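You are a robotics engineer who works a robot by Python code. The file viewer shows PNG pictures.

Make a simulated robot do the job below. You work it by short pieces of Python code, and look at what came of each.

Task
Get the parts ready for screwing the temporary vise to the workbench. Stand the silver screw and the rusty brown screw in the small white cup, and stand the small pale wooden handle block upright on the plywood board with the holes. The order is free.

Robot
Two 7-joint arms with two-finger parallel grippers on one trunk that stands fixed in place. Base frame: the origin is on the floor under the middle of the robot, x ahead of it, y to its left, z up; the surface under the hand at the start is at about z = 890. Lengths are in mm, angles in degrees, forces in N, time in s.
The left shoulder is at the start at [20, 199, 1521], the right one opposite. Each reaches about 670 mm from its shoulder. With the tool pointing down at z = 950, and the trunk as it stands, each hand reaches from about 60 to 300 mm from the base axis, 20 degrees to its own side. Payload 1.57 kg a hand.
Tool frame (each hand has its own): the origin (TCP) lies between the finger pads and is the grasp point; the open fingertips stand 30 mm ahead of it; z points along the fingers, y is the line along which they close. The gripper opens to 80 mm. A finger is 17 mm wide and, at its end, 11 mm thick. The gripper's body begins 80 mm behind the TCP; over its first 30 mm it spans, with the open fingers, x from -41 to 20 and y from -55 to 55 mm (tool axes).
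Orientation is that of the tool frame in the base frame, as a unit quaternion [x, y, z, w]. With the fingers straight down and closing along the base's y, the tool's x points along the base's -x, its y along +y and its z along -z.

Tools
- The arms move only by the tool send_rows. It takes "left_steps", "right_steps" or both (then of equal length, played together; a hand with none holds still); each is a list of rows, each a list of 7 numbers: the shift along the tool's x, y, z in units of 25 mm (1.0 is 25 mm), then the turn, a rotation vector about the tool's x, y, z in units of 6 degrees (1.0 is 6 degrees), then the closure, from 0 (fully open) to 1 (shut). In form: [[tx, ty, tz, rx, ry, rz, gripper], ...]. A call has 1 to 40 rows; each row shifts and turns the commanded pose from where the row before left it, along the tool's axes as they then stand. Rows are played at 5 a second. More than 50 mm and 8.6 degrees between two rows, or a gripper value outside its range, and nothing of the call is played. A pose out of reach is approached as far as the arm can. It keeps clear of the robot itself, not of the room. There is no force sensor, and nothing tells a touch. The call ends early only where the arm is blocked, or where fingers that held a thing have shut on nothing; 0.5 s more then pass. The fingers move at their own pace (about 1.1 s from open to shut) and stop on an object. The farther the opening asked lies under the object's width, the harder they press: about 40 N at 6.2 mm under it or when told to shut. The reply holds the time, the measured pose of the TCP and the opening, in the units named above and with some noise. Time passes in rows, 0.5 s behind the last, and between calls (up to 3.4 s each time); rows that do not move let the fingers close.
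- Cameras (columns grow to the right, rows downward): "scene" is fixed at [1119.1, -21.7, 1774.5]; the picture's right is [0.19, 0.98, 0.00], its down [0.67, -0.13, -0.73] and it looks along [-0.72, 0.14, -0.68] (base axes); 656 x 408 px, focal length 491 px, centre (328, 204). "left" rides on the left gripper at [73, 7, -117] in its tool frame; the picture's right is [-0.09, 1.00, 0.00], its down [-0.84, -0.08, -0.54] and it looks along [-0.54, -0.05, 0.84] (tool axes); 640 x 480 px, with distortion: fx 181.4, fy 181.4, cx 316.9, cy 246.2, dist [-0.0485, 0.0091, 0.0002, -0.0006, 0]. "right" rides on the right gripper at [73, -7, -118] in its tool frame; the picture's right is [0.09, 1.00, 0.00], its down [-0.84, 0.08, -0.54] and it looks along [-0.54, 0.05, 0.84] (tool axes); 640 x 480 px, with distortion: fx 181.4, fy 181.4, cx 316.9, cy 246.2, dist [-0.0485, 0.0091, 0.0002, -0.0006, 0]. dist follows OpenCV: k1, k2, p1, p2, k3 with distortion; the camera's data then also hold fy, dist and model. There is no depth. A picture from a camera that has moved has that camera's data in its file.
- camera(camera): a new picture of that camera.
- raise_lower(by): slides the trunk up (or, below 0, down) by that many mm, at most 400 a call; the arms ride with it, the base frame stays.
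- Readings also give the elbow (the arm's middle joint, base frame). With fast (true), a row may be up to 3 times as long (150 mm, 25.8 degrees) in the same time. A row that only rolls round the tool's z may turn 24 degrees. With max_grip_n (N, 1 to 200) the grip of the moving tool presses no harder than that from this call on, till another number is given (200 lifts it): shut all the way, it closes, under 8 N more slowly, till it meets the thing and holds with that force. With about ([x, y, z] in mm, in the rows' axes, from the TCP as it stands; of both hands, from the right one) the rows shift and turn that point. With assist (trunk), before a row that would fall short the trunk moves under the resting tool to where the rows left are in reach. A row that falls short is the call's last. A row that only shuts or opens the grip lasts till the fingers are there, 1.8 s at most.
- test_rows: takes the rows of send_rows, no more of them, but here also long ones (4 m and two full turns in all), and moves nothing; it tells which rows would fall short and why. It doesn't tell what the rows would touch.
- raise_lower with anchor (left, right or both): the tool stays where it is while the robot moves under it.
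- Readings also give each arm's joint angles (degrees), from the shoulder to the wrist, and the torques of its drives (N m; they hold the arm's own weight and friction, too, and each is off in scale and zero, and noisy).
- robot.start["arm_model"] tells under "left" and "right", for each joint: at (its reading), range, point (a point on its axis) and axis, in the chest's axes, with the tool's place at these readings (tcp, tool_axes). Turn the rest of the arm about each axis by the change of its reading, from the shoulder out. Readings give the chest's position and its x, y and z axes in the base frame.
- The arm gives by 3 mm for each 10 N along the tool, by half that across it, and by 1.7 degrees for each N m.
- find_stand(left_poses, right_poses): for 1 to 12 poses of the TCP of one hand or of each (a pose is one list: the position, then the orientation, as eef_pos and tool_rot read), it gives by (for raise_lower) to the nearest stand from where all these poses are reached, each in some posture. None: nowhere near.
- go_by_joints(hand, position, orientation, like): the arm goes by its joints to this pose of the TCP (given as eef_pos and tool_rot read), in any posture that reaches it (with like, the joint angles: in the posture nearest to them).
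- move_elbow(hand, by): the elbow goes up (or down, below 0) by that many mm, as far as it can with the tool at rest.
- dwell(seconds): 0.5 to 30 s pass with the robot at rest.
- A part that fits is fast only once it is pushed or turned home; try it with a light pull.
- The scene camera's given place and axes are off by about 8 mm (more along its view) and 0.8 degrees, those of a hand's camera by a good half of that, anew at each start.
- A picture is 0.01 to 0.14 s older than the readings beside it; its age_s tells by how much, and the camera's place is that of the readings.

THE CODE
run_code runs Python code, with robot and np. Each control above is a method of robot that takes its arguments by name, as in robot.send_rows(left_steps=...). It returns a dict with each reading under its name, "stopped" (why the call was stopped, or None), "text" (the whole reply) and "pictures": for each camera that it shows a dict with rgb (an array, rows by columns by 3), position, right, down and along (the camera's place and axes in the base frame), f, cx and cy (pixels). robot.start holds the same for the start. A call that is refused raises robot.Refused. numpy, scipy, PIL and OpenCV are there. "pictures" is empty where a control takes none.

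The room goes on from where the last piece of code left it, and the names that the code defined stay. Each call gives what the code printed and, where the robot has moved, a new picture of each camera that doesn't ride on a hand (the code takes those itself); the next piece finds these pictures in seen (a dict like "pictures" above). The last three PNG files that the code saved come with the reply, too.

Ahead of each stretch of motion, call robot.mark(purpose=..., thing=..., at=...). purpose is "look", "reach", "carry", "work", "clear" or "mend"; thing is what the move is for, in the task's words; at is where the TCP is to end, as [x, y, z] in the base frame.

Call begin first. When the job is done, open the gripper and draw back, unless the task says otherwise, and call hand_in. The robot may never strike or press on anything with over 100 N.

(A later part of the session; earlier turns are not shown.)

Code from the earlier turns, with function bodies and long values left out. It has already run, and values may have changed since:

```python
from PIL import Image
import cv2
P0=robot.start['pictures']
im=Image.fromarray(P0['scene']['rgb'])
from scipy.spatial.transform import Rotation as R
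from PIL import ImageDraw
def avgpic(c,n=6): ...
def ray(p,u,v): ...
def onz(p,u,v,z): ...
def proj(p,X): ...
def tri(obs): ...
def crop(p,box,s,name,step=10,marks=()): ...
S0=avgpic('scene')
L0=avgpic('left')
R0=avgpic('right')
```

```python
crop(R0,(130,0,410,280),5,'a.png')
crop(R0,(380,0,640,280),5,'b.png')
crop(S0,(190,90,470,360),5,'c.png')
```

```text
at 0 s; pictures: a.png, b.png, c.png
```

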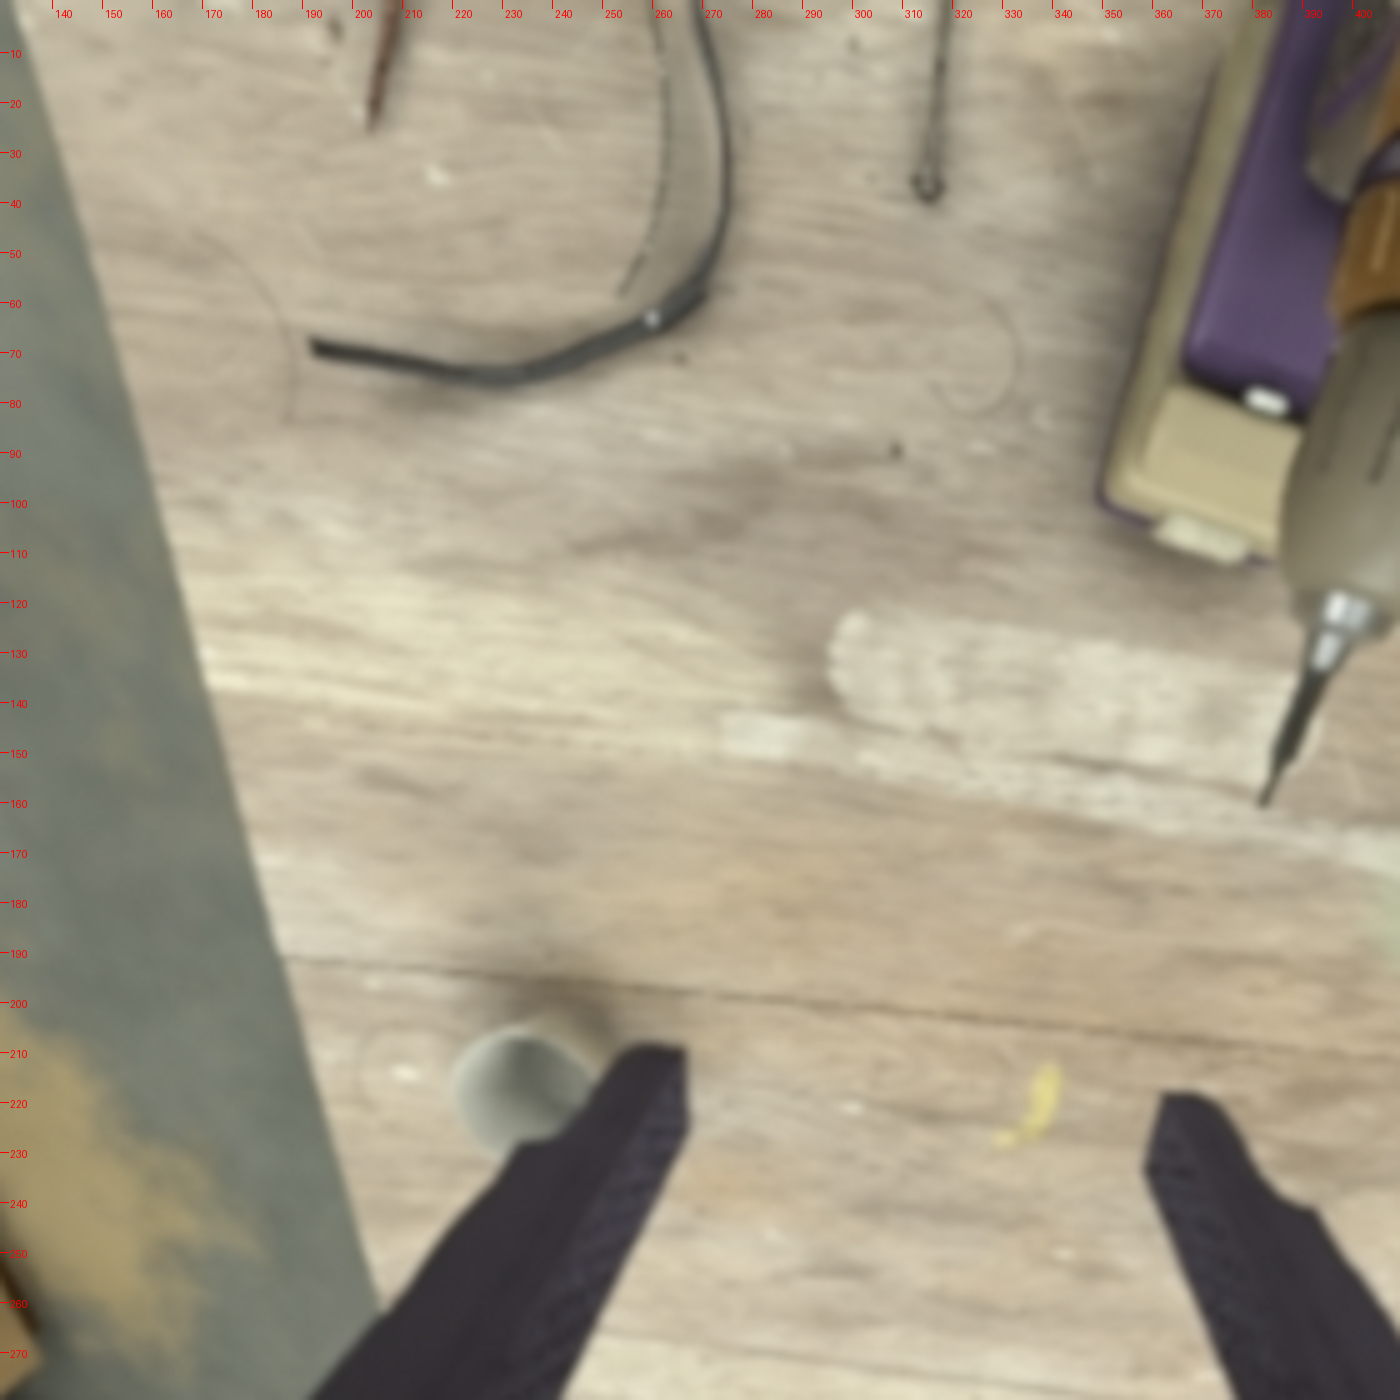

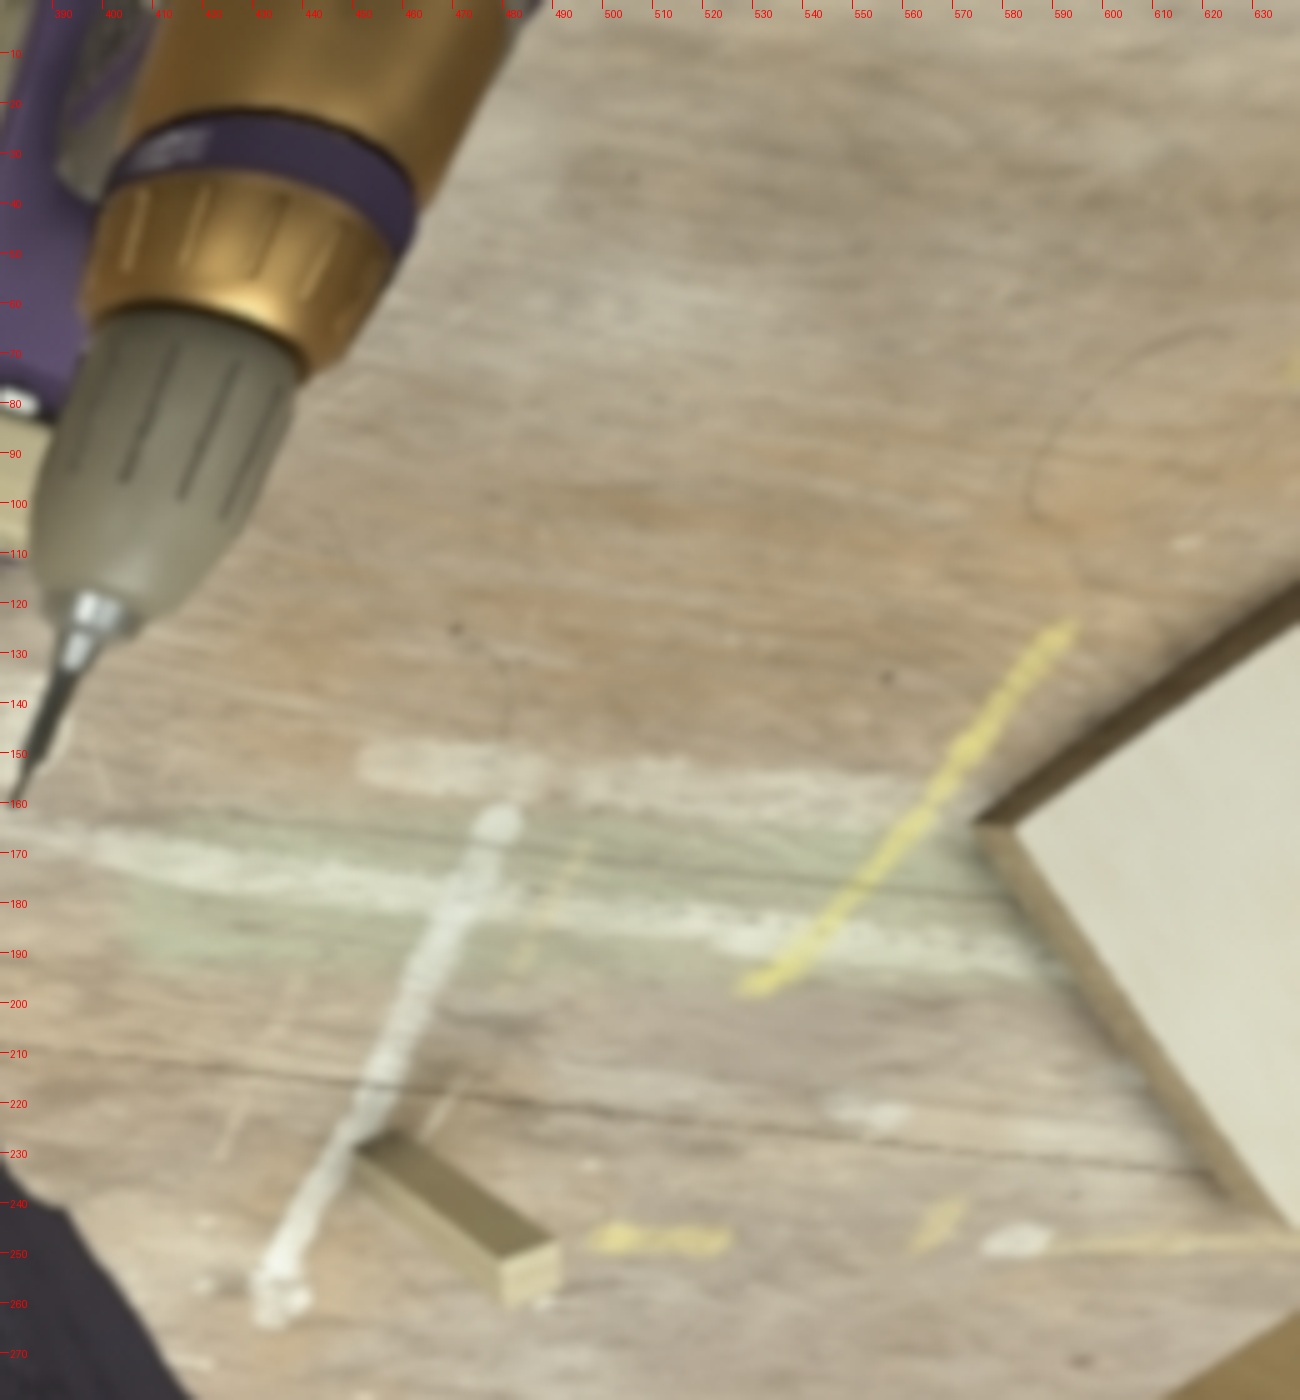

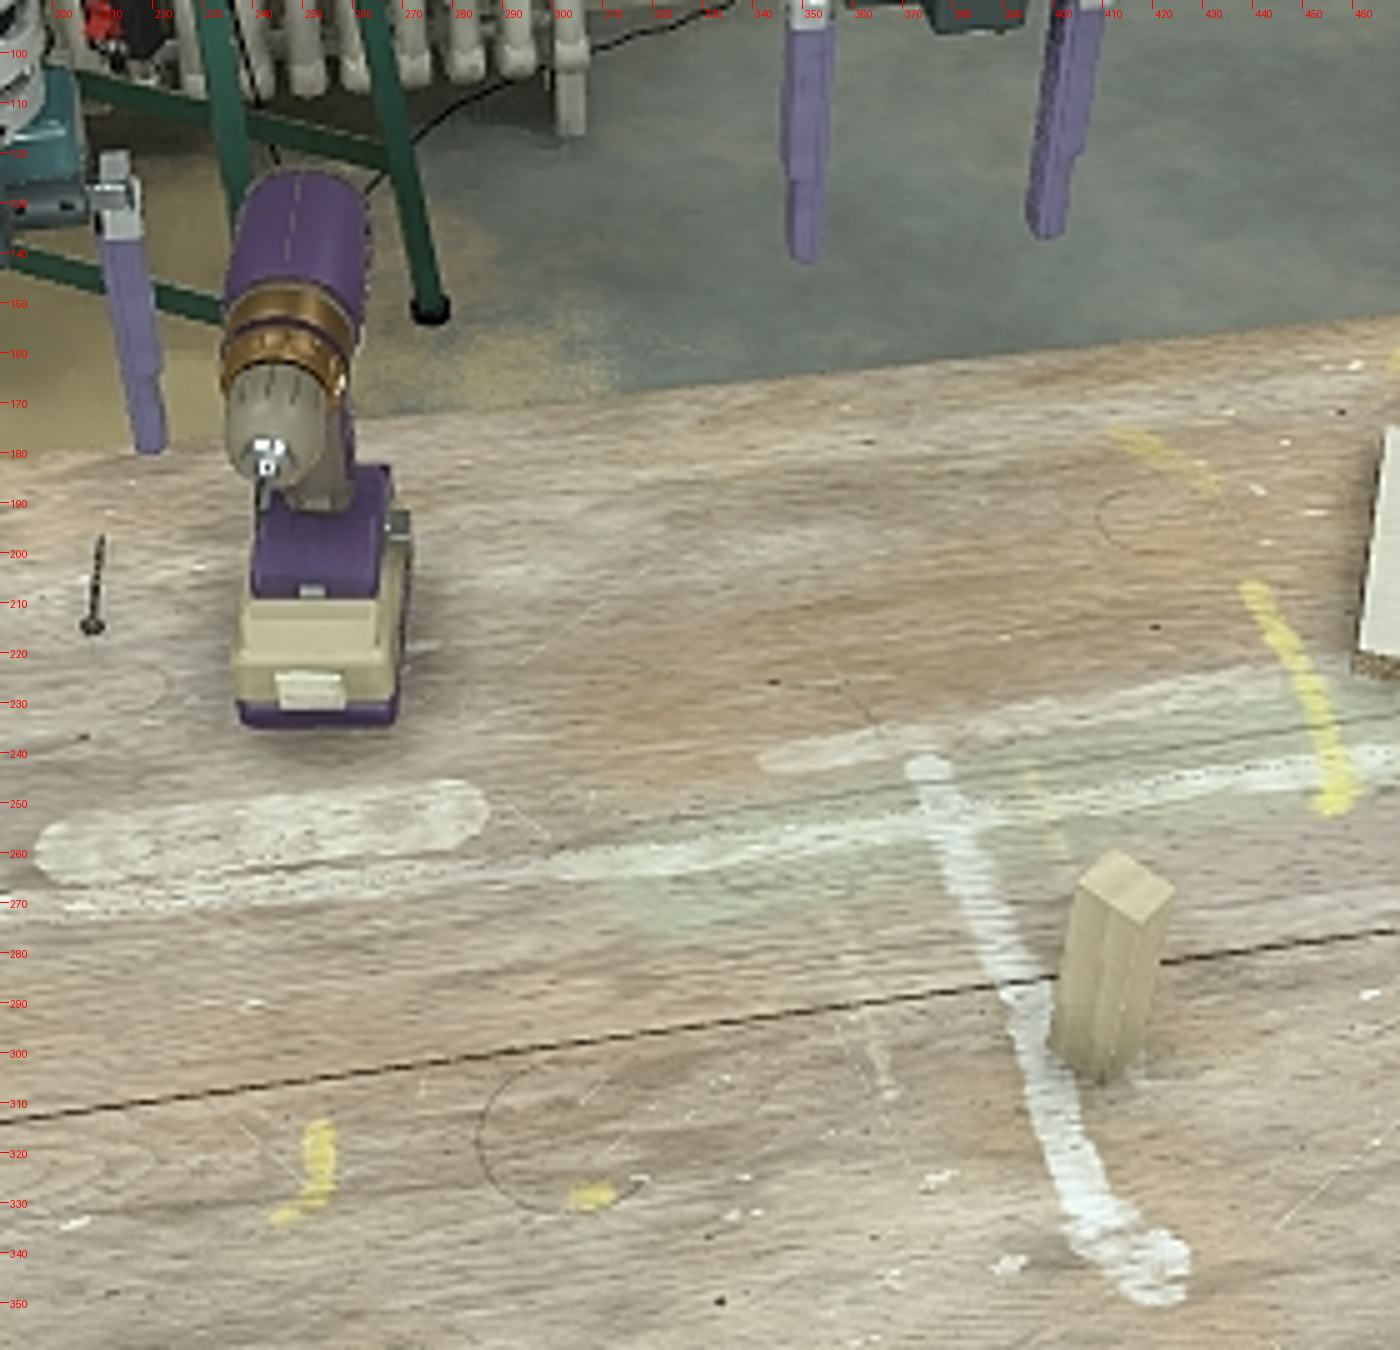

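```python
from scipy.optimize import least_squares
S0['cam']='scene';L0['cam']='left';R0['cam']='right'
PICS=dict(S0=S0,L0=L0,R0=R0)
T={ # table points
'd1':dict(S0=(206.3,236.9),L0=(154.3,122.1),R0=(308.7,89.7)),
'd2':dict(S0=(344.1,225.9),L0=(299.5,112.9),R0=(470.7,125.3)),
'd3':dict(S0=(420.5,214.8),L0=(389.7,100.5),R0=(556.9,135.0)),
'w4':dict(S0=(140.3,227),L0=(72.3,98.9),R0=(216.9,34.7)),
'w5':dict(S0=(84.5,352.2),R0=(210.5,214.1)),
'w6':dict(S0=(463.7,288.2),L0=(387.5,203.5),R0=(497.7,232.5)),
'w7':dict(S0=(496,323),L0=(394.7,232.1)),
'w8':dict(S0=(599,277.5),L0=(493,203.2),R0=(583,247.5)),
'w9':dict(S0=(441,187.4),L0=(440.9,37.7)),
'w10':dict(S0=(452.5,191.9),L0=(448.7,52.8),R0=(616.7,108)),
'w11':dict(S0=(442.8,197.8),L0=(430,67)),
'w12':dict(S0=(204.3,334),L0=(201.3,226.3),R0=(300,220.9)),
'd13':dict(S0=(130.7,219.9),L0=(46.8,81.3),R0=(196.5,5.5)),
'd15':dict(S0=(173,235),R0=(265.5,71.3)),
'd16':dict(S0=(197.9,209),R0=(300.3,8.5)),
'w17':dict(S0=(446.4,177.8),L0=(431.5,19)),
}
O={'b1':dict(S0=(466.8,174.7),L0=(496,9.8)),'b2':dict(S0=(461.3,219),L0=(428.5,123.5),R0=(582.7,165)),
'b3':dict(S0=(639.3,255),L0=(544,191.5)),'b4':dict(S0=(627.5,204),L0=(631,114)),
'h1':dict(S0=(478,187.5),L0=(486.7,55.5)),'h2':dict(S0=(616.5,213.5),L0=(593.5,132.5)),'h3':dict(S0=(546,211),L0=(526,120)),
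'k1':dict(S0=(412.5,259.3),L0=(348,220.7),R0=(490.7,247)),'k2':dict(S0=(404.8,266.6),L0=(340,227),R0=(479.7,251)),
'k3':dict(S0=(417.7,274.3),R0=(480,260.3)),'k4':dict(S0=(424.3,267),R0=(492,256)),
'bit':dict(L0=(148.7,175.7),R0=(382,160.7)),
'gl1':dict(S0=(118.5,236),L0=(61,129.3),R0=(191.5,68.8)),
'rt':dict(S0=(132.7,225),L0=(59.2,95),R0=(203.7,25.5)),
'sh':dict(S0=(207.8,214.6),R0=(315,37)),
}
CAMS=['scene','left','right']
def corr(p,e):
    q=dict(p);M=np.array([p['right'],p['down'],p['along']]).T
    q['position']=np.array(p['position'])+M@e[:3]
    M2=M@R.from_rotvec(np.radians(e[3:6])).as_matrix()
    q['right'],q['down'],q['along']=M2.T
    return q
def fproj(p,X):
    X=np.atleast_2d(X)-p['position']
    z=X@p['along'];x=X@p['right']/z;y=X@p['down']/z
    if 'dist' in p:
        k1,k2,p1,p2,k3=p['dist'];r2=x*x+y*y;g=1+k1*r2+k2*r2*r2
        x,y=x*g+2*p1*x*y+p2*(r2+2*x*x),y*g+p1*(r2+2*y*y)+2*p2*x*y
    return np.c_[p['cx']+p['f']*x,p['cy']+p['f']*y]
KN=[] # known points (pic, X, uv, sigma)
def bundle(verbose=True):
    global E,ZT,PT
    x0=[0]*18+[890]
    for n,o in T.items():
        k=list(o)[0]; x0+=list(onz(PICS[k],*o[k],890)[:2])
    for n,o in O.items(): x0+=list(tri([(PICS[k],*uv) for k,uv in o.items()])[0])
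    def unpack(x):
        E={c:x[6*i:6*i+6] for i,c in enumerate(CAMS)};z=x[18];i=19;P={}
        for n in T: P[n]=np.r_[x[i:i+2],z];i+=2
        for n in O: P[n]=x[i:i+3];i+=3
        return E,z,P
    def res(x):
        E,z,P=unpack(x);r=[]
        C={k:corr(p,E[p['cam']]) for k,p in PICS.items()}
        for n,o in {**T,**O}.items():
            for k,uv in o.items(): r+=list((fproj(C[k],P[n])[0]-uv)/0.4)
        for k,X,uv,s in KN: r+=list((fproj(C[k],X)[0]-uv)/s)
        r+=list(E['scene']/[5,5,8,.5,.5,.5]);r+=list(E['left']/[2.7,2.7,4,.3,.3,.3]);r+=list(E['right']/[2.7,2.7,4,.3,.3,.3]);r.append((z-890)/6)
        return np.array(r)
    s=least_squares(res,np.array(x0,float),loss='soft_l1',f_scale=2)
    E,ZT,PT=unpack(s.x)
    cov=np.linalg.inv(s.jac.T@s.jac);sd=np.sqrt(np.diag(cov))
    print('rms',np.sqrt(np.mean(s.fun**2)),'max',abs(s.fun).max(),'ZT',ZT,sd[18])
    for i,c in enumerate(CAMS): print(c,np.round(E[c],2).tolist(),np.round(sd[6*i:6*i+6],2).tolist())
    if verbose:
        for n in PT: print(n,PT[n])
bundle()
def C(p): return corr(p,E[p['cam']])
for h,tcp in (('L',[378.2,208.7,1266.7]),('R',[382.5,-127,1209.2])):
    for sy in (-45.5,45.5): print(h,fproj(C(S0),np.array(tcp)+[6,sy,-30]))
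```

```text
rms 4.752347709574393 max 39.6934499682267 ZT 886.2259471451607 4.221731706773809
scene [-1.69, -8.21, 14.93, -0.08, 0.1, -0.62] [3.5, 3.67, 7.85, 0.14, 0.17, 0.15]
left [4.17, -1.67, -1.12, -0.3, -0.11, 0.18] [2.93, 2.27, 2.86, 0.18, 0.15, 0.16]
right [-5.02, 3.71, 2.7, 0.2, 0.33, 0.25] [3.19, 2.35, 2.76, 0.16, 0.14, 0.17]
d1 [ 243.8 -157.7  886.2]
d2 [264.8 183.7 886.2]
d3 [259.2 385.6 886.2]
w4 [ 182.7 -318.2  886.2]
w5 [ 518.1 -395.3  886.2]
w6 [500.4 405.6 886.2]
w7 [597.8 438.5 886.2]
w8 [525.  722.6 886.2]
w9 [167.1 474.6 886.2]
w10 [205.5 492.5 886.2]
w11 [208.9 463.3 886.2]
w12 [ 518.  -162.1  886.2]
d13 [ 152.6 -344.6  886.2]
d15 [ 223.9 -237.9  886.2]
d16 [ 140.7 -178.4  886.2]
w17 [141.2 452.5 886.2]
b1 [146.5 553.8 903.6]
b2 [309.4 471.4 906.4]
b3 [493.8 838.3 903.9]
b4 [331.4 919.  904.3]
h1 [203.7 561.8 904.6]
h2 [358.2 869.8 903.8]
h3 [318.5 697.1 903.5]
k1 [489.7 275.1 998.2]
k2 [503.8 255.5 997.2]
k3 [528.3 273.9 996.8]
k4 [512.9 293.2 998.4]
bit [ 334.8  -56.  1087.6]
gl1 [ 236.3 -355.9  917.5]
rt [ 174.7 -336.9  889.1]
sh [ 173.3 -152.   893.1]
L [[353. 140.]]
L [[400.6 135.2]]
R [[172.2 185.4]]
R [[222.8 179.9]]
at 0 s; pictures: none, as the robot has not moved
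```

```python
def resid(th=0):
    for n,o in {**T,**O}.items():
        d={k:np.round(fproj(C(PICS[k]),PT[n])[0]-uv,1).tolist() for k,uv in o.items()}
        if max(abs(np.array(list(d.values()))).ravel())>th: print(n,d)
resid()
print({k:v for k,v in L0.items() if k!='rgb'})
```

```text
d1 {'S0': [-0.2, -0.1], 'L0': [0.2, 0.1], 'R0': [0.0, -0.1]}
d2 {'S0': [0.4, -0.3], 'L0': [-0.1, -0.2], 'R0': [-0.3, 0.1]}
d3 {'S0': [0.4, -0.4], 'L0': [0.2, -0.3], 'R0': [-0.8, -0.0]}
w4 {'S0': [0.1, 0.2], 'L0': [-0.2, 0.0], 'R0': [0.1, 0.0]}
w5 {'S0': [-0.1, -0.1], 'R0': [0.1, 0.1]}
w6 {'S0': [-0.1, -0.1], 'L0': [0.3, 0.1], 'R0': [-0.2, -0.0]}
w7 {'S0': [-0.1, -0.1], 'L0': [0.1, 0.2]}
w8 {'S0': [-0.0, -0.4], 'L0': [0.4, 0.0], 'R0': [-0.5, 0.1]}
w9 {'S0': [0.4, -0.1], 'L0': [-0.3, -0.1]}
w10 {'S0': [0.2, 3.9], 'L0': [-4.0, 10.6], 'R0': [13.9, -0.6]}
w11 {'S0': [-0.0, 0.1], 'L0': [0.0, -0.0]}
w12 {'S0': [0.0, -0.0], 'L0': [0.1, -0.2], 'R0': [-0.1, 0.1]}
d13 {'S0': [0.0, 0.1], 'L0': [0.1, -0.0], 'R0': [-0.1, -0.1]}
d15 {'S0': [-0.2, 0.0], 'R0': [0.1, -0.0]}
w17 {'S0': [-15.9, 4.3], 'L0': [0.8, -0.0]}
b1 {'S0': [0.4, -0.2], 'L0': [-0.2, -0.1]}
b2 {'S0': [-0.1, -0.6], 'L0': [0.4, -0.3], 'R0': [-0.4, 0.3]}
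b3 {'S0': [-0.1, 0.1], 'L0': [0.1, 0.0]}
h1 {'S0': [0.2, -0.1], 'L0': [-0.2, -0.0]}
k1 {'S0': [-0.2, 0.2], 'L0': [0.1, -0.1], 'R0': [0.2, 0.1]}
k2 {'S0': [0.3, -0.2], 'L0': [-0.1, -0.4], 'R0': [-0.3, 0.4]}
k3 {'S0': [-0.2, 0.3], 'R0': [0.4, 0.0]}
k4 {'S0': [0.1, -0.1], 'R0': [-0.1, -0.0]}
bit {'L0': [0.0, 0.2], 'R0': [0.0, -0.2]}
gl1 {'S0': [-0.1, 0.0], 'L0': [-0.1, 0.1], 'R0': [0.1, -0.1]}
rt {'S0': [-0.0, 0.0], 'L0': [-0.1, -0.2], 'R0': [0.0, 0.2]}
sh {'S0': [0.1, -0.0], 'R0': [-0.1, 0.0]}
{'position': array([ 304. ,  215.2, 1384.8]), 'right': array([0.1, 1. , 0. ]), 'down': array([ 0.8, -0.1,  0.5]), 'along': array([ 0.5, -0. , -0.8]), 'f': 181.4, 'cx': 316.9, 'cy': 246.2, 'fy': 181.4, 'dist': array([-0.,  0.,  0., -0.,  0.]), 'model': 'radial', 'age_s': 0.024, 'cam': 'left'}
at 0 s; pictures: none, as the robot has not moved
```

```python
del T['w17']; T['w11']['R0']=T['w10'].pop('R0')
bundle()
rs=[robot.camera(camera='scene') for _ in range(10)]
ST={h:(np.mean([r[h+'_eef_pos'] for r in rs],0),R.from_quat([r[h+'_tool_rot'] for r in rs]).mean()) for h in('left','right')} if 'left_eef_pos' in rs[0] else None
print(rs[0].keys()); print(rs[0]['text'])
print([r.get('left_eef_pos') for r in rs])
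```

```text
rms 0.44736720717548345 max 1.609081383869327 ZT 885.8348087528909 3.9883671810036665
scene [-2.96, -5.78, 12.87, 0.02, 0.19, -0.72] [3.47, 3.42, 7.25, 0.13, 0.17, 0.14]
left [3.66, -0.94, -1.57, -0.28, 0.06, 0.18] [2.73, 2.12, 2.81, 0.17, 0.14, 0.16]
right [-3.44, 2.68, 2.36, -0.1, 0.23, 0.15] [2.74, 2.17, 2.71, 0.13, 0.13, 0.16]
d1 [ 244.9 -157.2  885.8]
d2 [265.5 184.1 885.8]
d3 [259.8 386.3 885.8]
w4 [ 184.  -317.6  885.8]
w5 [ 519.9 -394.9  885.8]
w6 [501.2 406.9 885.8]
w7 [598.5 440.2 885.8]
w8 [525.7 725.  885.8]
w9 [166.5 476.2 885.8]
w10 [189.6 498.7 885.8]
w11 [208.5 465.1 885.8]
w12 [ 519.5 -161.5  885.8]
d13 [ 153.9 -344.   885.8]
d15 [ 225.1 -237.3  885.8]
d16 [ 142.1 -177.8  885.8]
b1 [145.7 555.6 903.5]
b2 [309.6 473.3 904.4]
b3 [493.8 841.5 904.3]
b4 [330.7 922.7 904.8]
h1 [203.1 563.7 904.5]
h2 [357.7 873.2 904.3]
h3 [318.1 699.7 903.7]
k1 [490.2 276.  998. ]
k2 [504.5 256.5 997. ]
k3 [528.9 274.9 996.5]
k4 [513.4 294.3 998.1]
bit [ 335.1  -55.2 1088. ]
gl1 [ 237.3 -355.6  916.5]
rt [ 175.9 -336.4  888.5]
sh [ 174.9 -151.4  893.4]
dict_keys(['stopped', 'text', 'taken', 'pictures'])
taken
[None, None, None, None, None, None, None, None, None, None]
at 0 s; pictures: none, as the robot has not moved
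```

```python
st=robot.start
def toolpose(r,h): return np.array(r[h+'_eef_pos'],float),R.from_quat(r[h+'_tool_rot'])
for h,p,fn in(('left',L0,'a.png'),('right',R0,'b.png')):
    t,Rt=toolpose(st,h)
    pts=[(sx*8.5,sy*y,30) for sx in(1,-1) for sy in(1,-1) for y in(40,51)]
    m=[(*fproj(C(p),t+Rt.apply(q))[0],'cyan') for q in pts]+[(*fproj(p,t+Rt.apply(q))[0],'yellow') for q in pts]
    crop(p,(220,190,400,290),9,fn,marks=m)
m=[]
for h in('left','right'):
    t,Rt=toolpose(st,h);m+=[(*fproj(C(S0),t+Rt.apply(q))[0],'cyan') for q in pts]
crop(S0,(140,100,420,200),7,'c.png',marks=m)
```

```text
at 0 s; pictures: a.png, b.png, c.png
```

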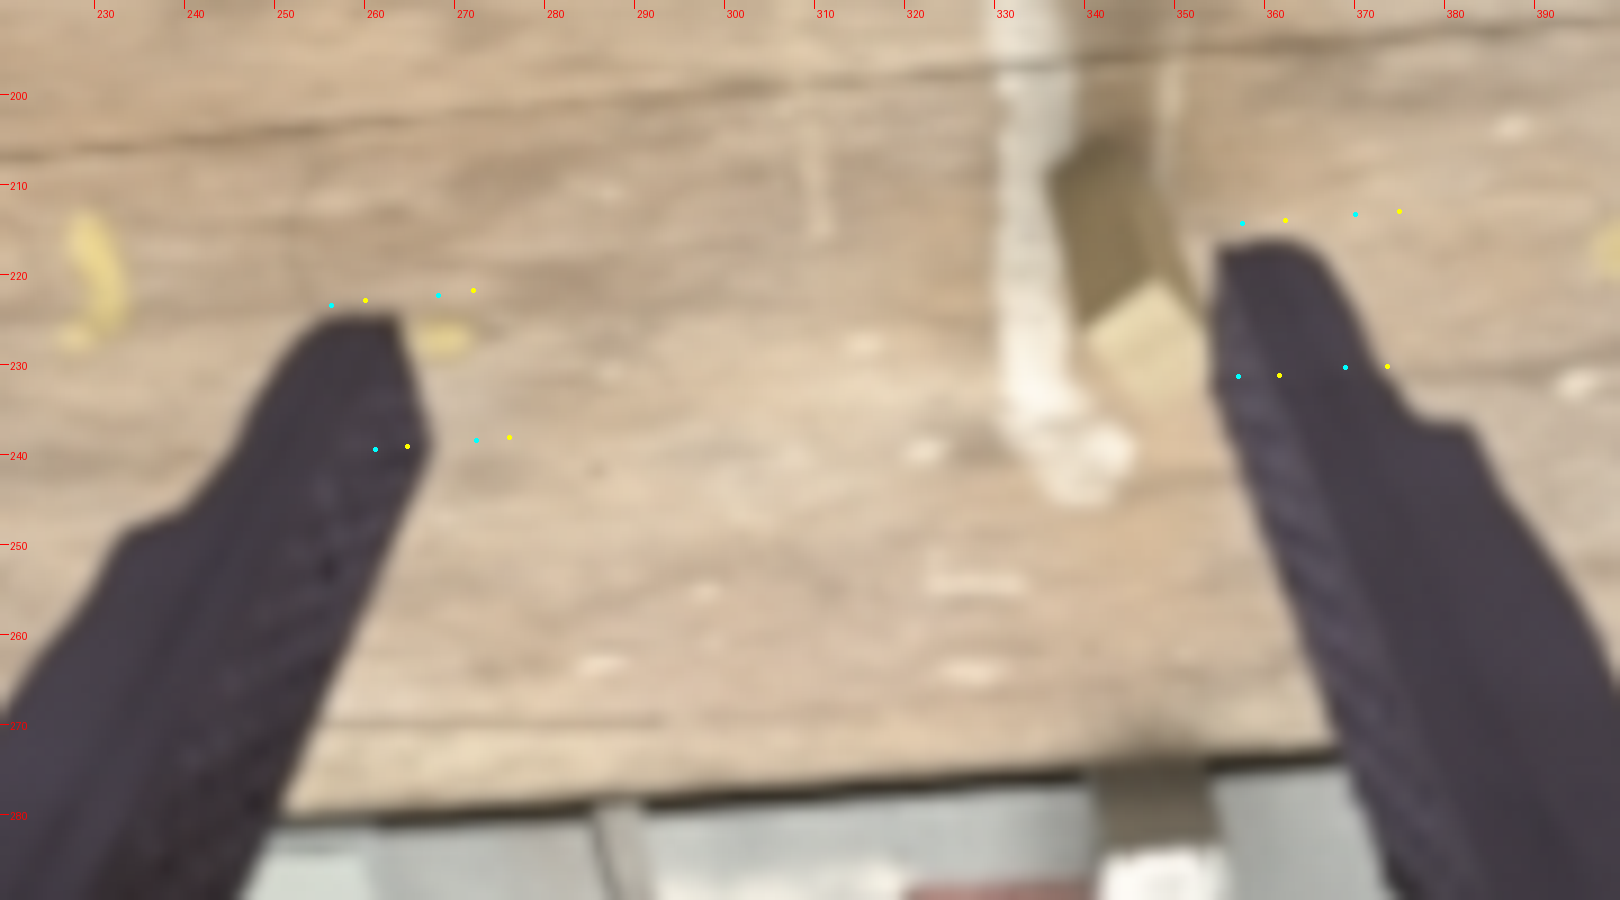

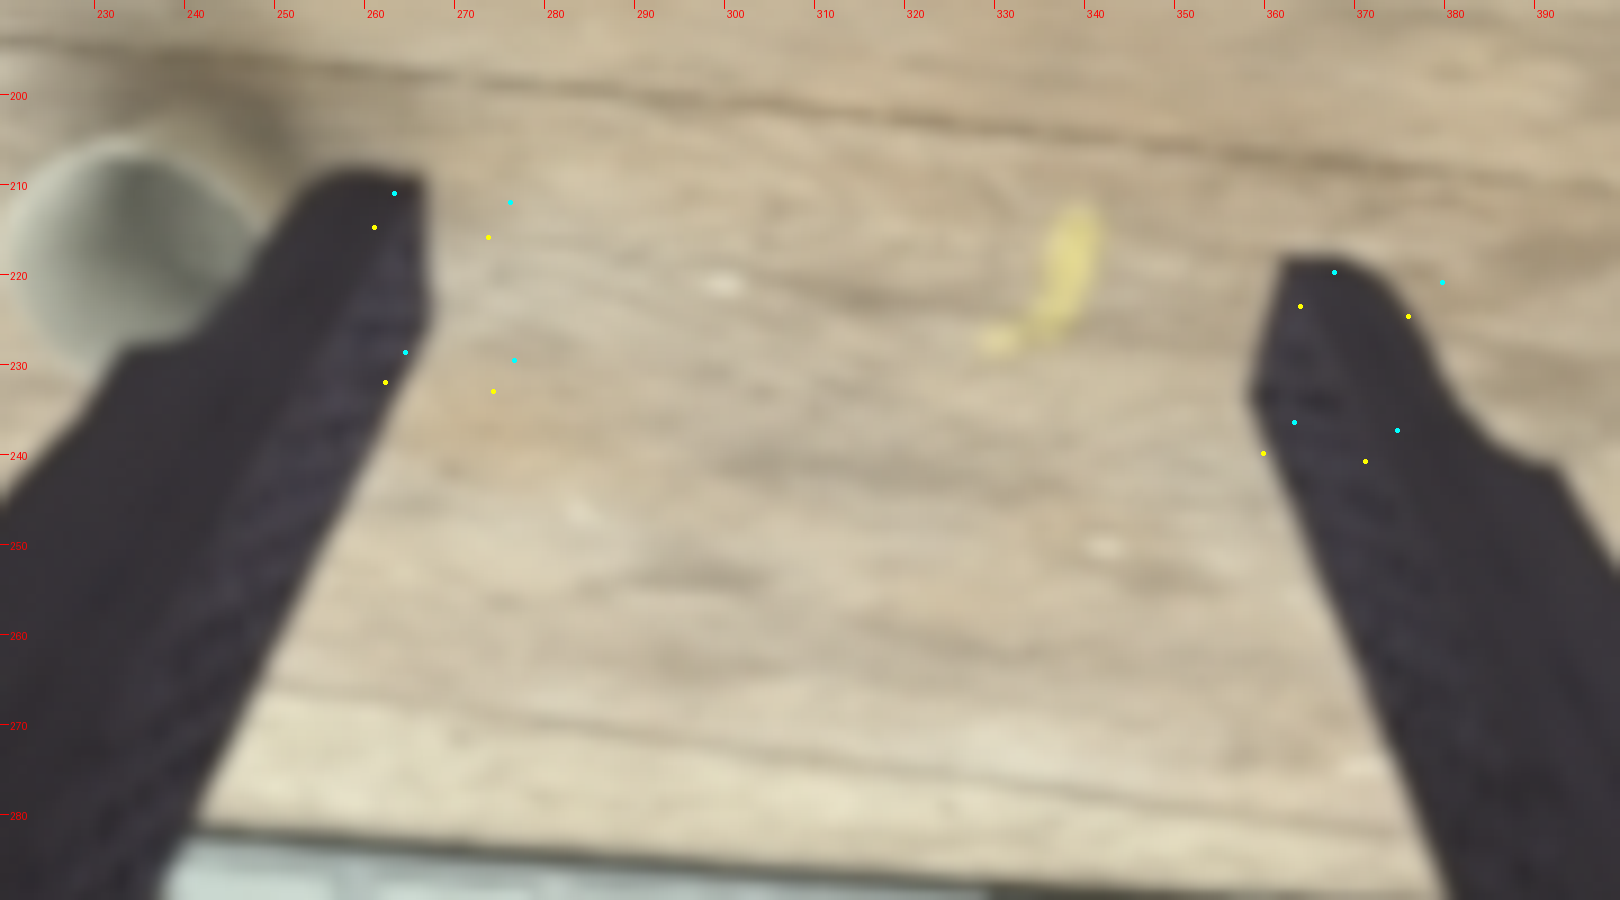

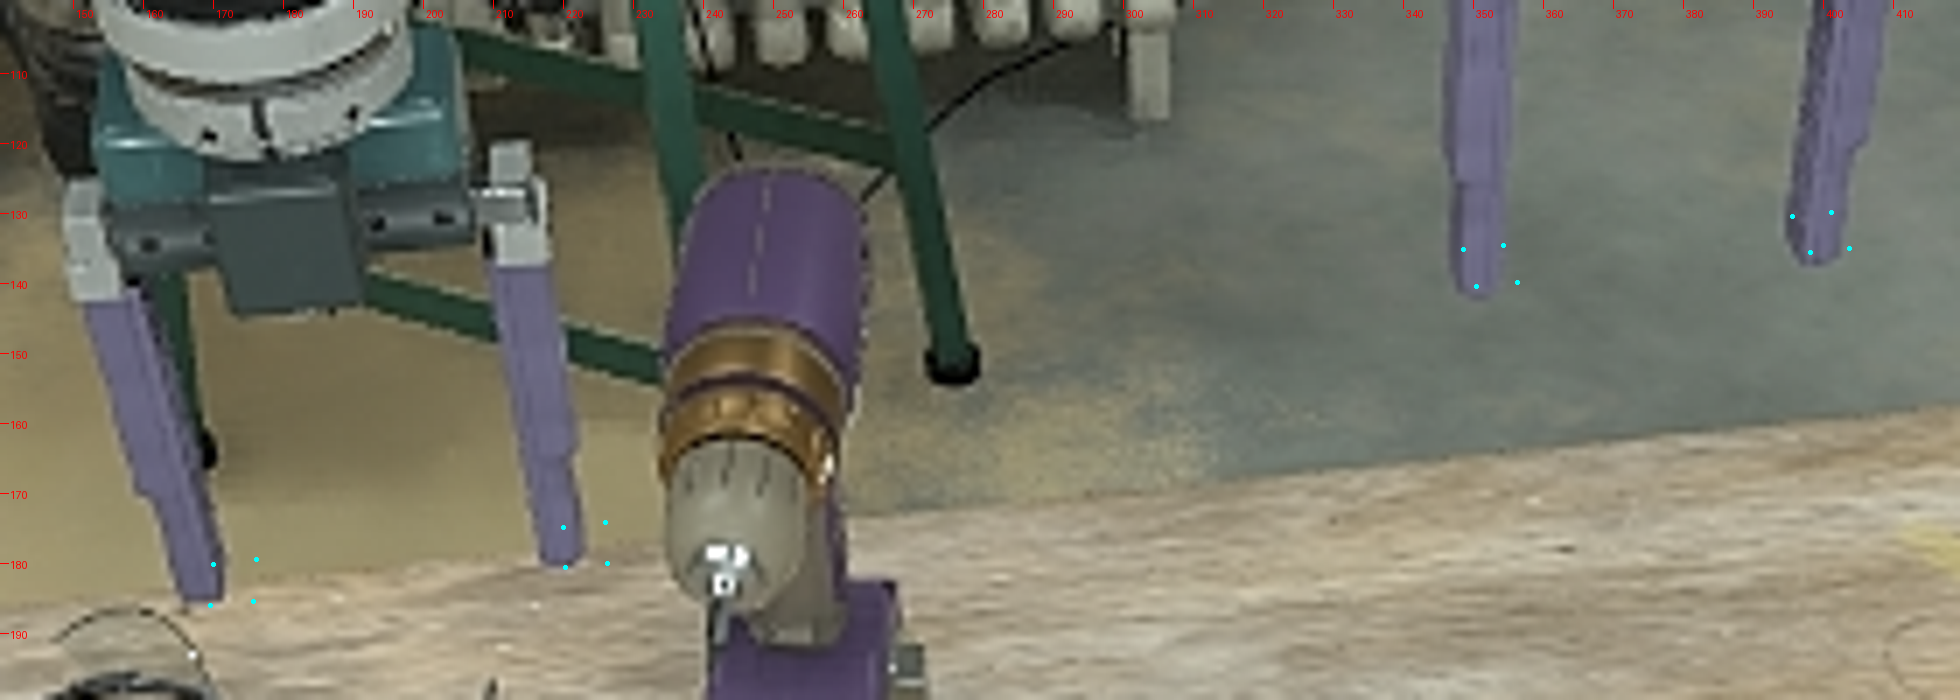

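```python
crop(L0,(150,290,470,480),6,'a.png')
crop(R0,(130,290,490,480),5,'b.png')
def camM(p): return np.array([p['right'],p['down'],p['along']]).T
MT={'left':np.array([73,7,-117.]),'right':np.array([73,-7,-118.])}
MR={h:toolpose(st,h)[1].as_matrix().T@camM(p) for h,p in(('left',L0),('right',R0))}
print({h:np.round(MR[h].T,4).tolist() for h in MR})
def pictool(p):
    h=p['cam'];Rt=R.from_matrix(camM(p)@MR[h].T);return np.array(p['position'])-Rt.apply(MT[h]),Rt
print(pictool(L0)[0],pictool(R0)[0])
```

```text
{'left': [[-0.0931, 0.9956, -0.0001], [-0.8364, -0.0783, -0.5424], [-0.5401, -0.0504, 0.8401]], 'right': [[0.0927, 0.9957, -0.0011], [-0.8373, 0.0774, -0.5412], [-0.5389, 0.051, 0.8408]]}
[ 377.   208.3 1267.8] [ 381.5 -128.  1208. ]
at 0 s; pictures: a.png, b.png
```

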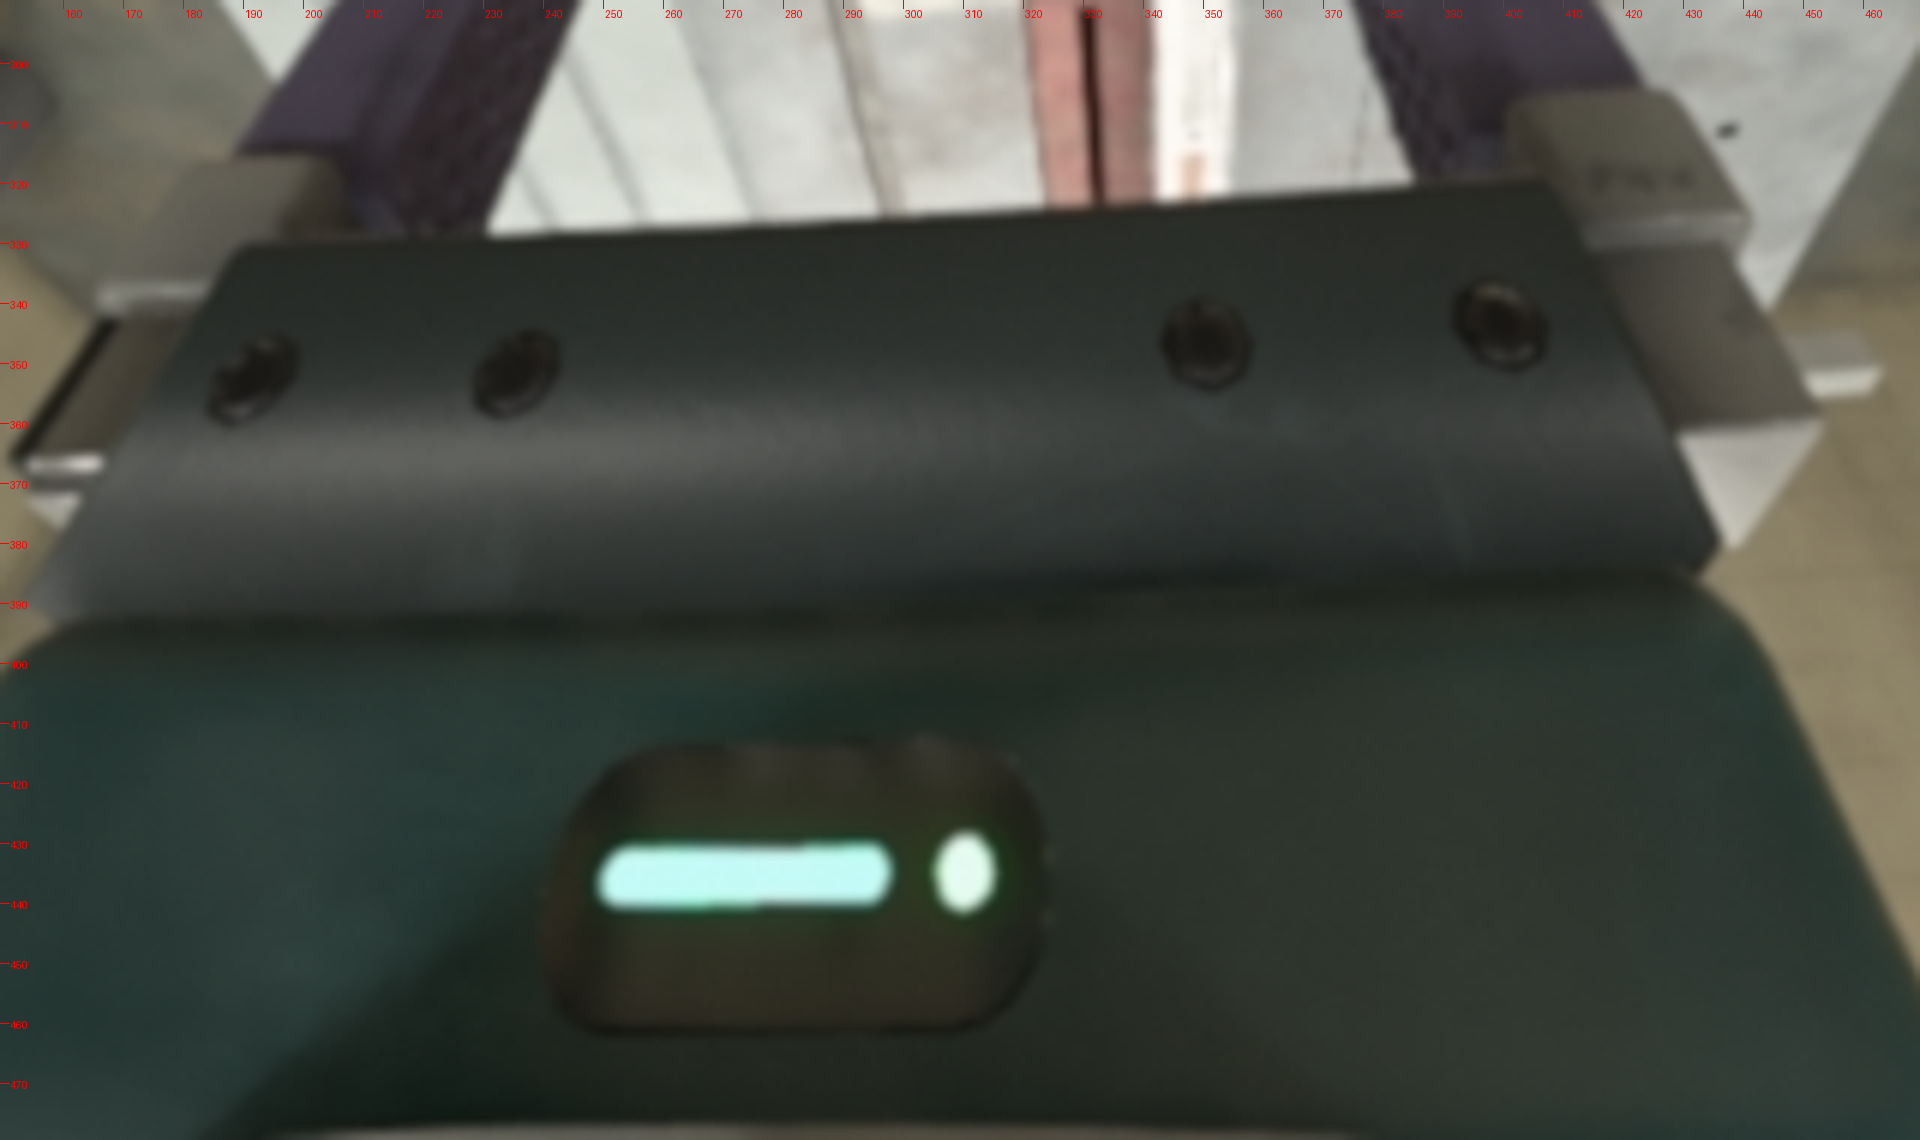

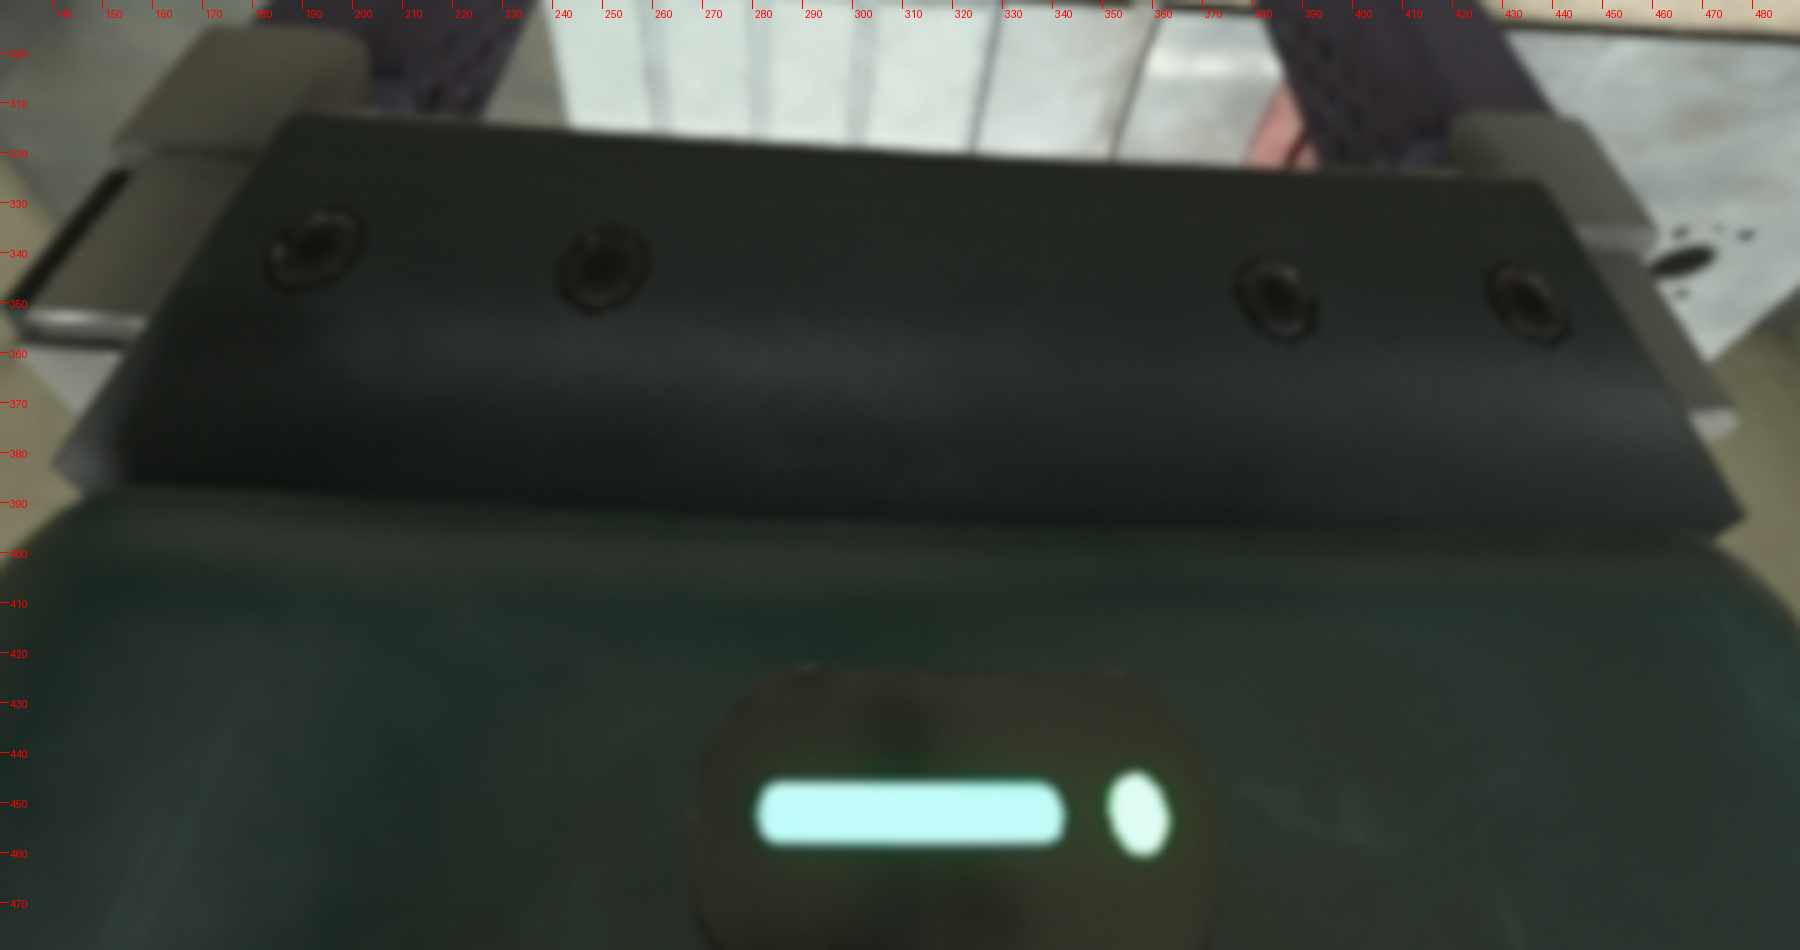

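```python
GS=[ # symmetric pairs: (left -y, left +y, right -y, right +y)
((191.5,352.7),(399.5,343.8),(192.5,339.3),(435.1,350.3)),
((235.5,351.8),(350.7,346.8),(250.1,343.3),(384.7,349.5)),
((189.5,330.2),(407.3,319),(187.7,312.1),(437.3,325.7)),
((154,389),(436.7,380.3),(139.5,382.3),(478.9,392.5))]
LED=((310.3,434.8),(357.3,452.3))
KN=[]
def tp(p,q):
    t,Rt=pictool(p);return t+Rt.apply(q)
for k,uvs in(('L0',[(263.8,224.3),(267.7,238.8),(354.5,216.7),(353.8,231.8)]),('R0',[(266.8,208.9),(267.5,225),(361.8,217.8),(358.2,233.5)])):
    for q,uv in zip([(7.5,-40,30),(-7.5,-40,30),(7.5,40,30),(-7.5,40,30)],uvs): KN.append((k,tp(PICS[k],q),uv,0.6))
for k,uvs in(('L0',[(350.4,141.9),(398.8,137.4)]),('R0',[(168.2,185.4),(219.8,180.2)])):
    for q,uv in zip([(-7.5,-44.5,30),(-7.5,44.5,30)],uvs): KN.append(('S0',tp(PICS[k],q),uv,0.7))
def bundle(verbose=True):
    global E,ZT,PT,GP
    x0=[0]*18+[890]
    for n,o in T.items():
        k=list(o)[0]; x0+=list(onz(PICS[k],*o[k],890)[:2])
    for n,o in O.items(): x0+=list(tri([(PICS[k],*uv) for k,uv in o.items()])[0])
    x0+=[15,35,-88, 15,20,-88, 15,40,-80, 15,40,-100, 35,5,-110]
    def unpack(x):
        E={c:x[6*i:6*i+6] for i,c in enumerate(CAMS)};z=x[18];i=19;P={}
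        for n in T: P[n]=np.r_[x[i:i+2],z];i+=2
        for n in O: P[n]=x[i:i+3];i+=3
        return E,z,P,x[i:].reshape(-1,3)
    TL={k:(pictool(PICS[k])[0],pictool(PICS[k])[1].as_matrix()) for k in('L0','R0')}
    def res(x):
        E,z,P,G=unpack(x);r=[]
        C={k:corr(p,E[p['cam']]) for k,p in PICS.items()}
        for n,o in {**T,**O}.items():
            for k,uv in o.items(): r+=list((fproj(C[k],P[n])[0]-uv)/0.35)
        for k,X,uv,s in KN: r+=list((fproj(C[k],X)[0]-uv)/s)
        for j,k in enumerate(('L0','R0')):
            t,M=TL[k]
            for g,uvs in zip(G,GS):
                for s,uv in zip((-1,1),uvs[2*j:2*j+2]): r+=list((fproj(C[k],t+M@(g*[1,s,1]))[0]-uv)/1.0)
            r+=list((fproj(C[k],t+M@G[4])[0]-LED[j])/1.5)
        r+=list(E['scene']/[8,8,14,.8,.8,.8]);r+=list(E['left']/[4.5,4.5,7,.45,.45,.45]);r+=list(E['right']/[4.5,4.5,7,.45,.45,.45]);r.append((z-890)/8)
        return np.array(r)
    s=least_squares(res,np.array(x0,float),loss='soft_l1',f_scale=2)
    E,ZT,PT,GP=unpack(s.x)
    cov=np.linalg.inv(s.jac.T@s.jac);sd=np.sqrt(np.diag(cov))
    print('rms',np.sqrt(np.mean(s.fun**2)),'max',abs(s.fun).max(),'ZT',ZT,sd[18])
    for i,c in enumerate(CAMS): print(c,np.round(E[c],2).tolist(),np.round(sd[6*i:6*i+6],2).tolist())
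    if verbose:
        for n in PT: print(n,PT[n])
        print(GP)
bundle();resid(0.6)
for k,X,uv,s in KN: print(k,fproj(C(PICS[k]),X)[0]-uv)
```

```text
rms 0.616459634811501 max 2.632234728986264 ZT 887.027458254367 1.1378199164984943
scene [0.8, -10.21, 20.66, -0.13, 0.2, -1.16] [2.01, 2.16, 1.85, 0.12, 0.1, 0.09]
left [5.03, -2.29, -1.23, -0.22, 0.58, -0.14] [0.35, 0.45, 0.7, 0.14, 0.08, 0.09]
right [0.56, 2.79, 7.33, -0.06, 0.76, -0.13] [0.21, 0.4, 0.67, 0.13, 0.08, 0.09]
d1 [ 247.8 -151.   887. ]
d2 [264.9 187.8 887. ]
d3 [257.3 389.3 887. ]
w4 [ 189.2 -309.9  887. ]
w5 [ 522.  -384.4  887. ]
w6 [497.  411.8 887. ]
w7 [593.4 445.8 887. ]
w8 [518.7 730.3 887. ]
w9 [163.3 478.4 887. ]
w10 [186.1 501.  887. ]
w11 [205.4 467.6 887. ]
w12 [ 519.7 -153.3  887. ]
d13 [ 159.8 -336.2  887. ]
d15 [ 229.  -230.3  887. ]
d16 [ 146.4 -172.3  887. ]
b1 [141.2 558.2 903.5]
b2 [306.  476.5 905.6]
b3 [486.2 845.7 906.9]
b4 [322.7 926.4 907. ]
h1 [198.7 566.4 905.2]
h2 [350.1 876.8 906.4]
h3 [312.3 702.9 905.3]
k1 [487.2 280.4 998.8]
k2 [501.3 261.  997.8]
k3 [525.1 279.5 997.2]
k4 [509.7 298.7 998.8]
bit [ 336.3  -50.6 1087.3]
gl1 [ 242.4 -347.1  917.4]
rt [ 181.5 -328.4  889.9]
sh [ 178.4 -145.9  894.3]
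[[  19.2   32.8  -88.1]
 [  19.    18.   -88. ]
 [  18.5   38.8  -79.6]
 [  18.3   39.1  -97.8]
 [  20.4    6.2 -107.6]]
k2 {'S0': [0.3, -0.1], 'L0': [-0.3, -0.8], 'R0': [-0.2, 0.6]}
L0 [ 0.3 -0.1]
L0 [ 0.3 -0.3]
L0 [-0.7  0.1]
L0 [-0.4  0. ]
R0 [0.1 0.3]
R0 [0.2 0.3]
R0 [-0.7 -0.1]
R0 [-0.9 -0.5]
S0 [ 1.6 -1.8]
S0 [ 0.1 -1.7]
S0 [ 1.  -0.2]
S0 [-0.7 -0. ]
at 0 s; pictures: none, as the robot has not moved
```

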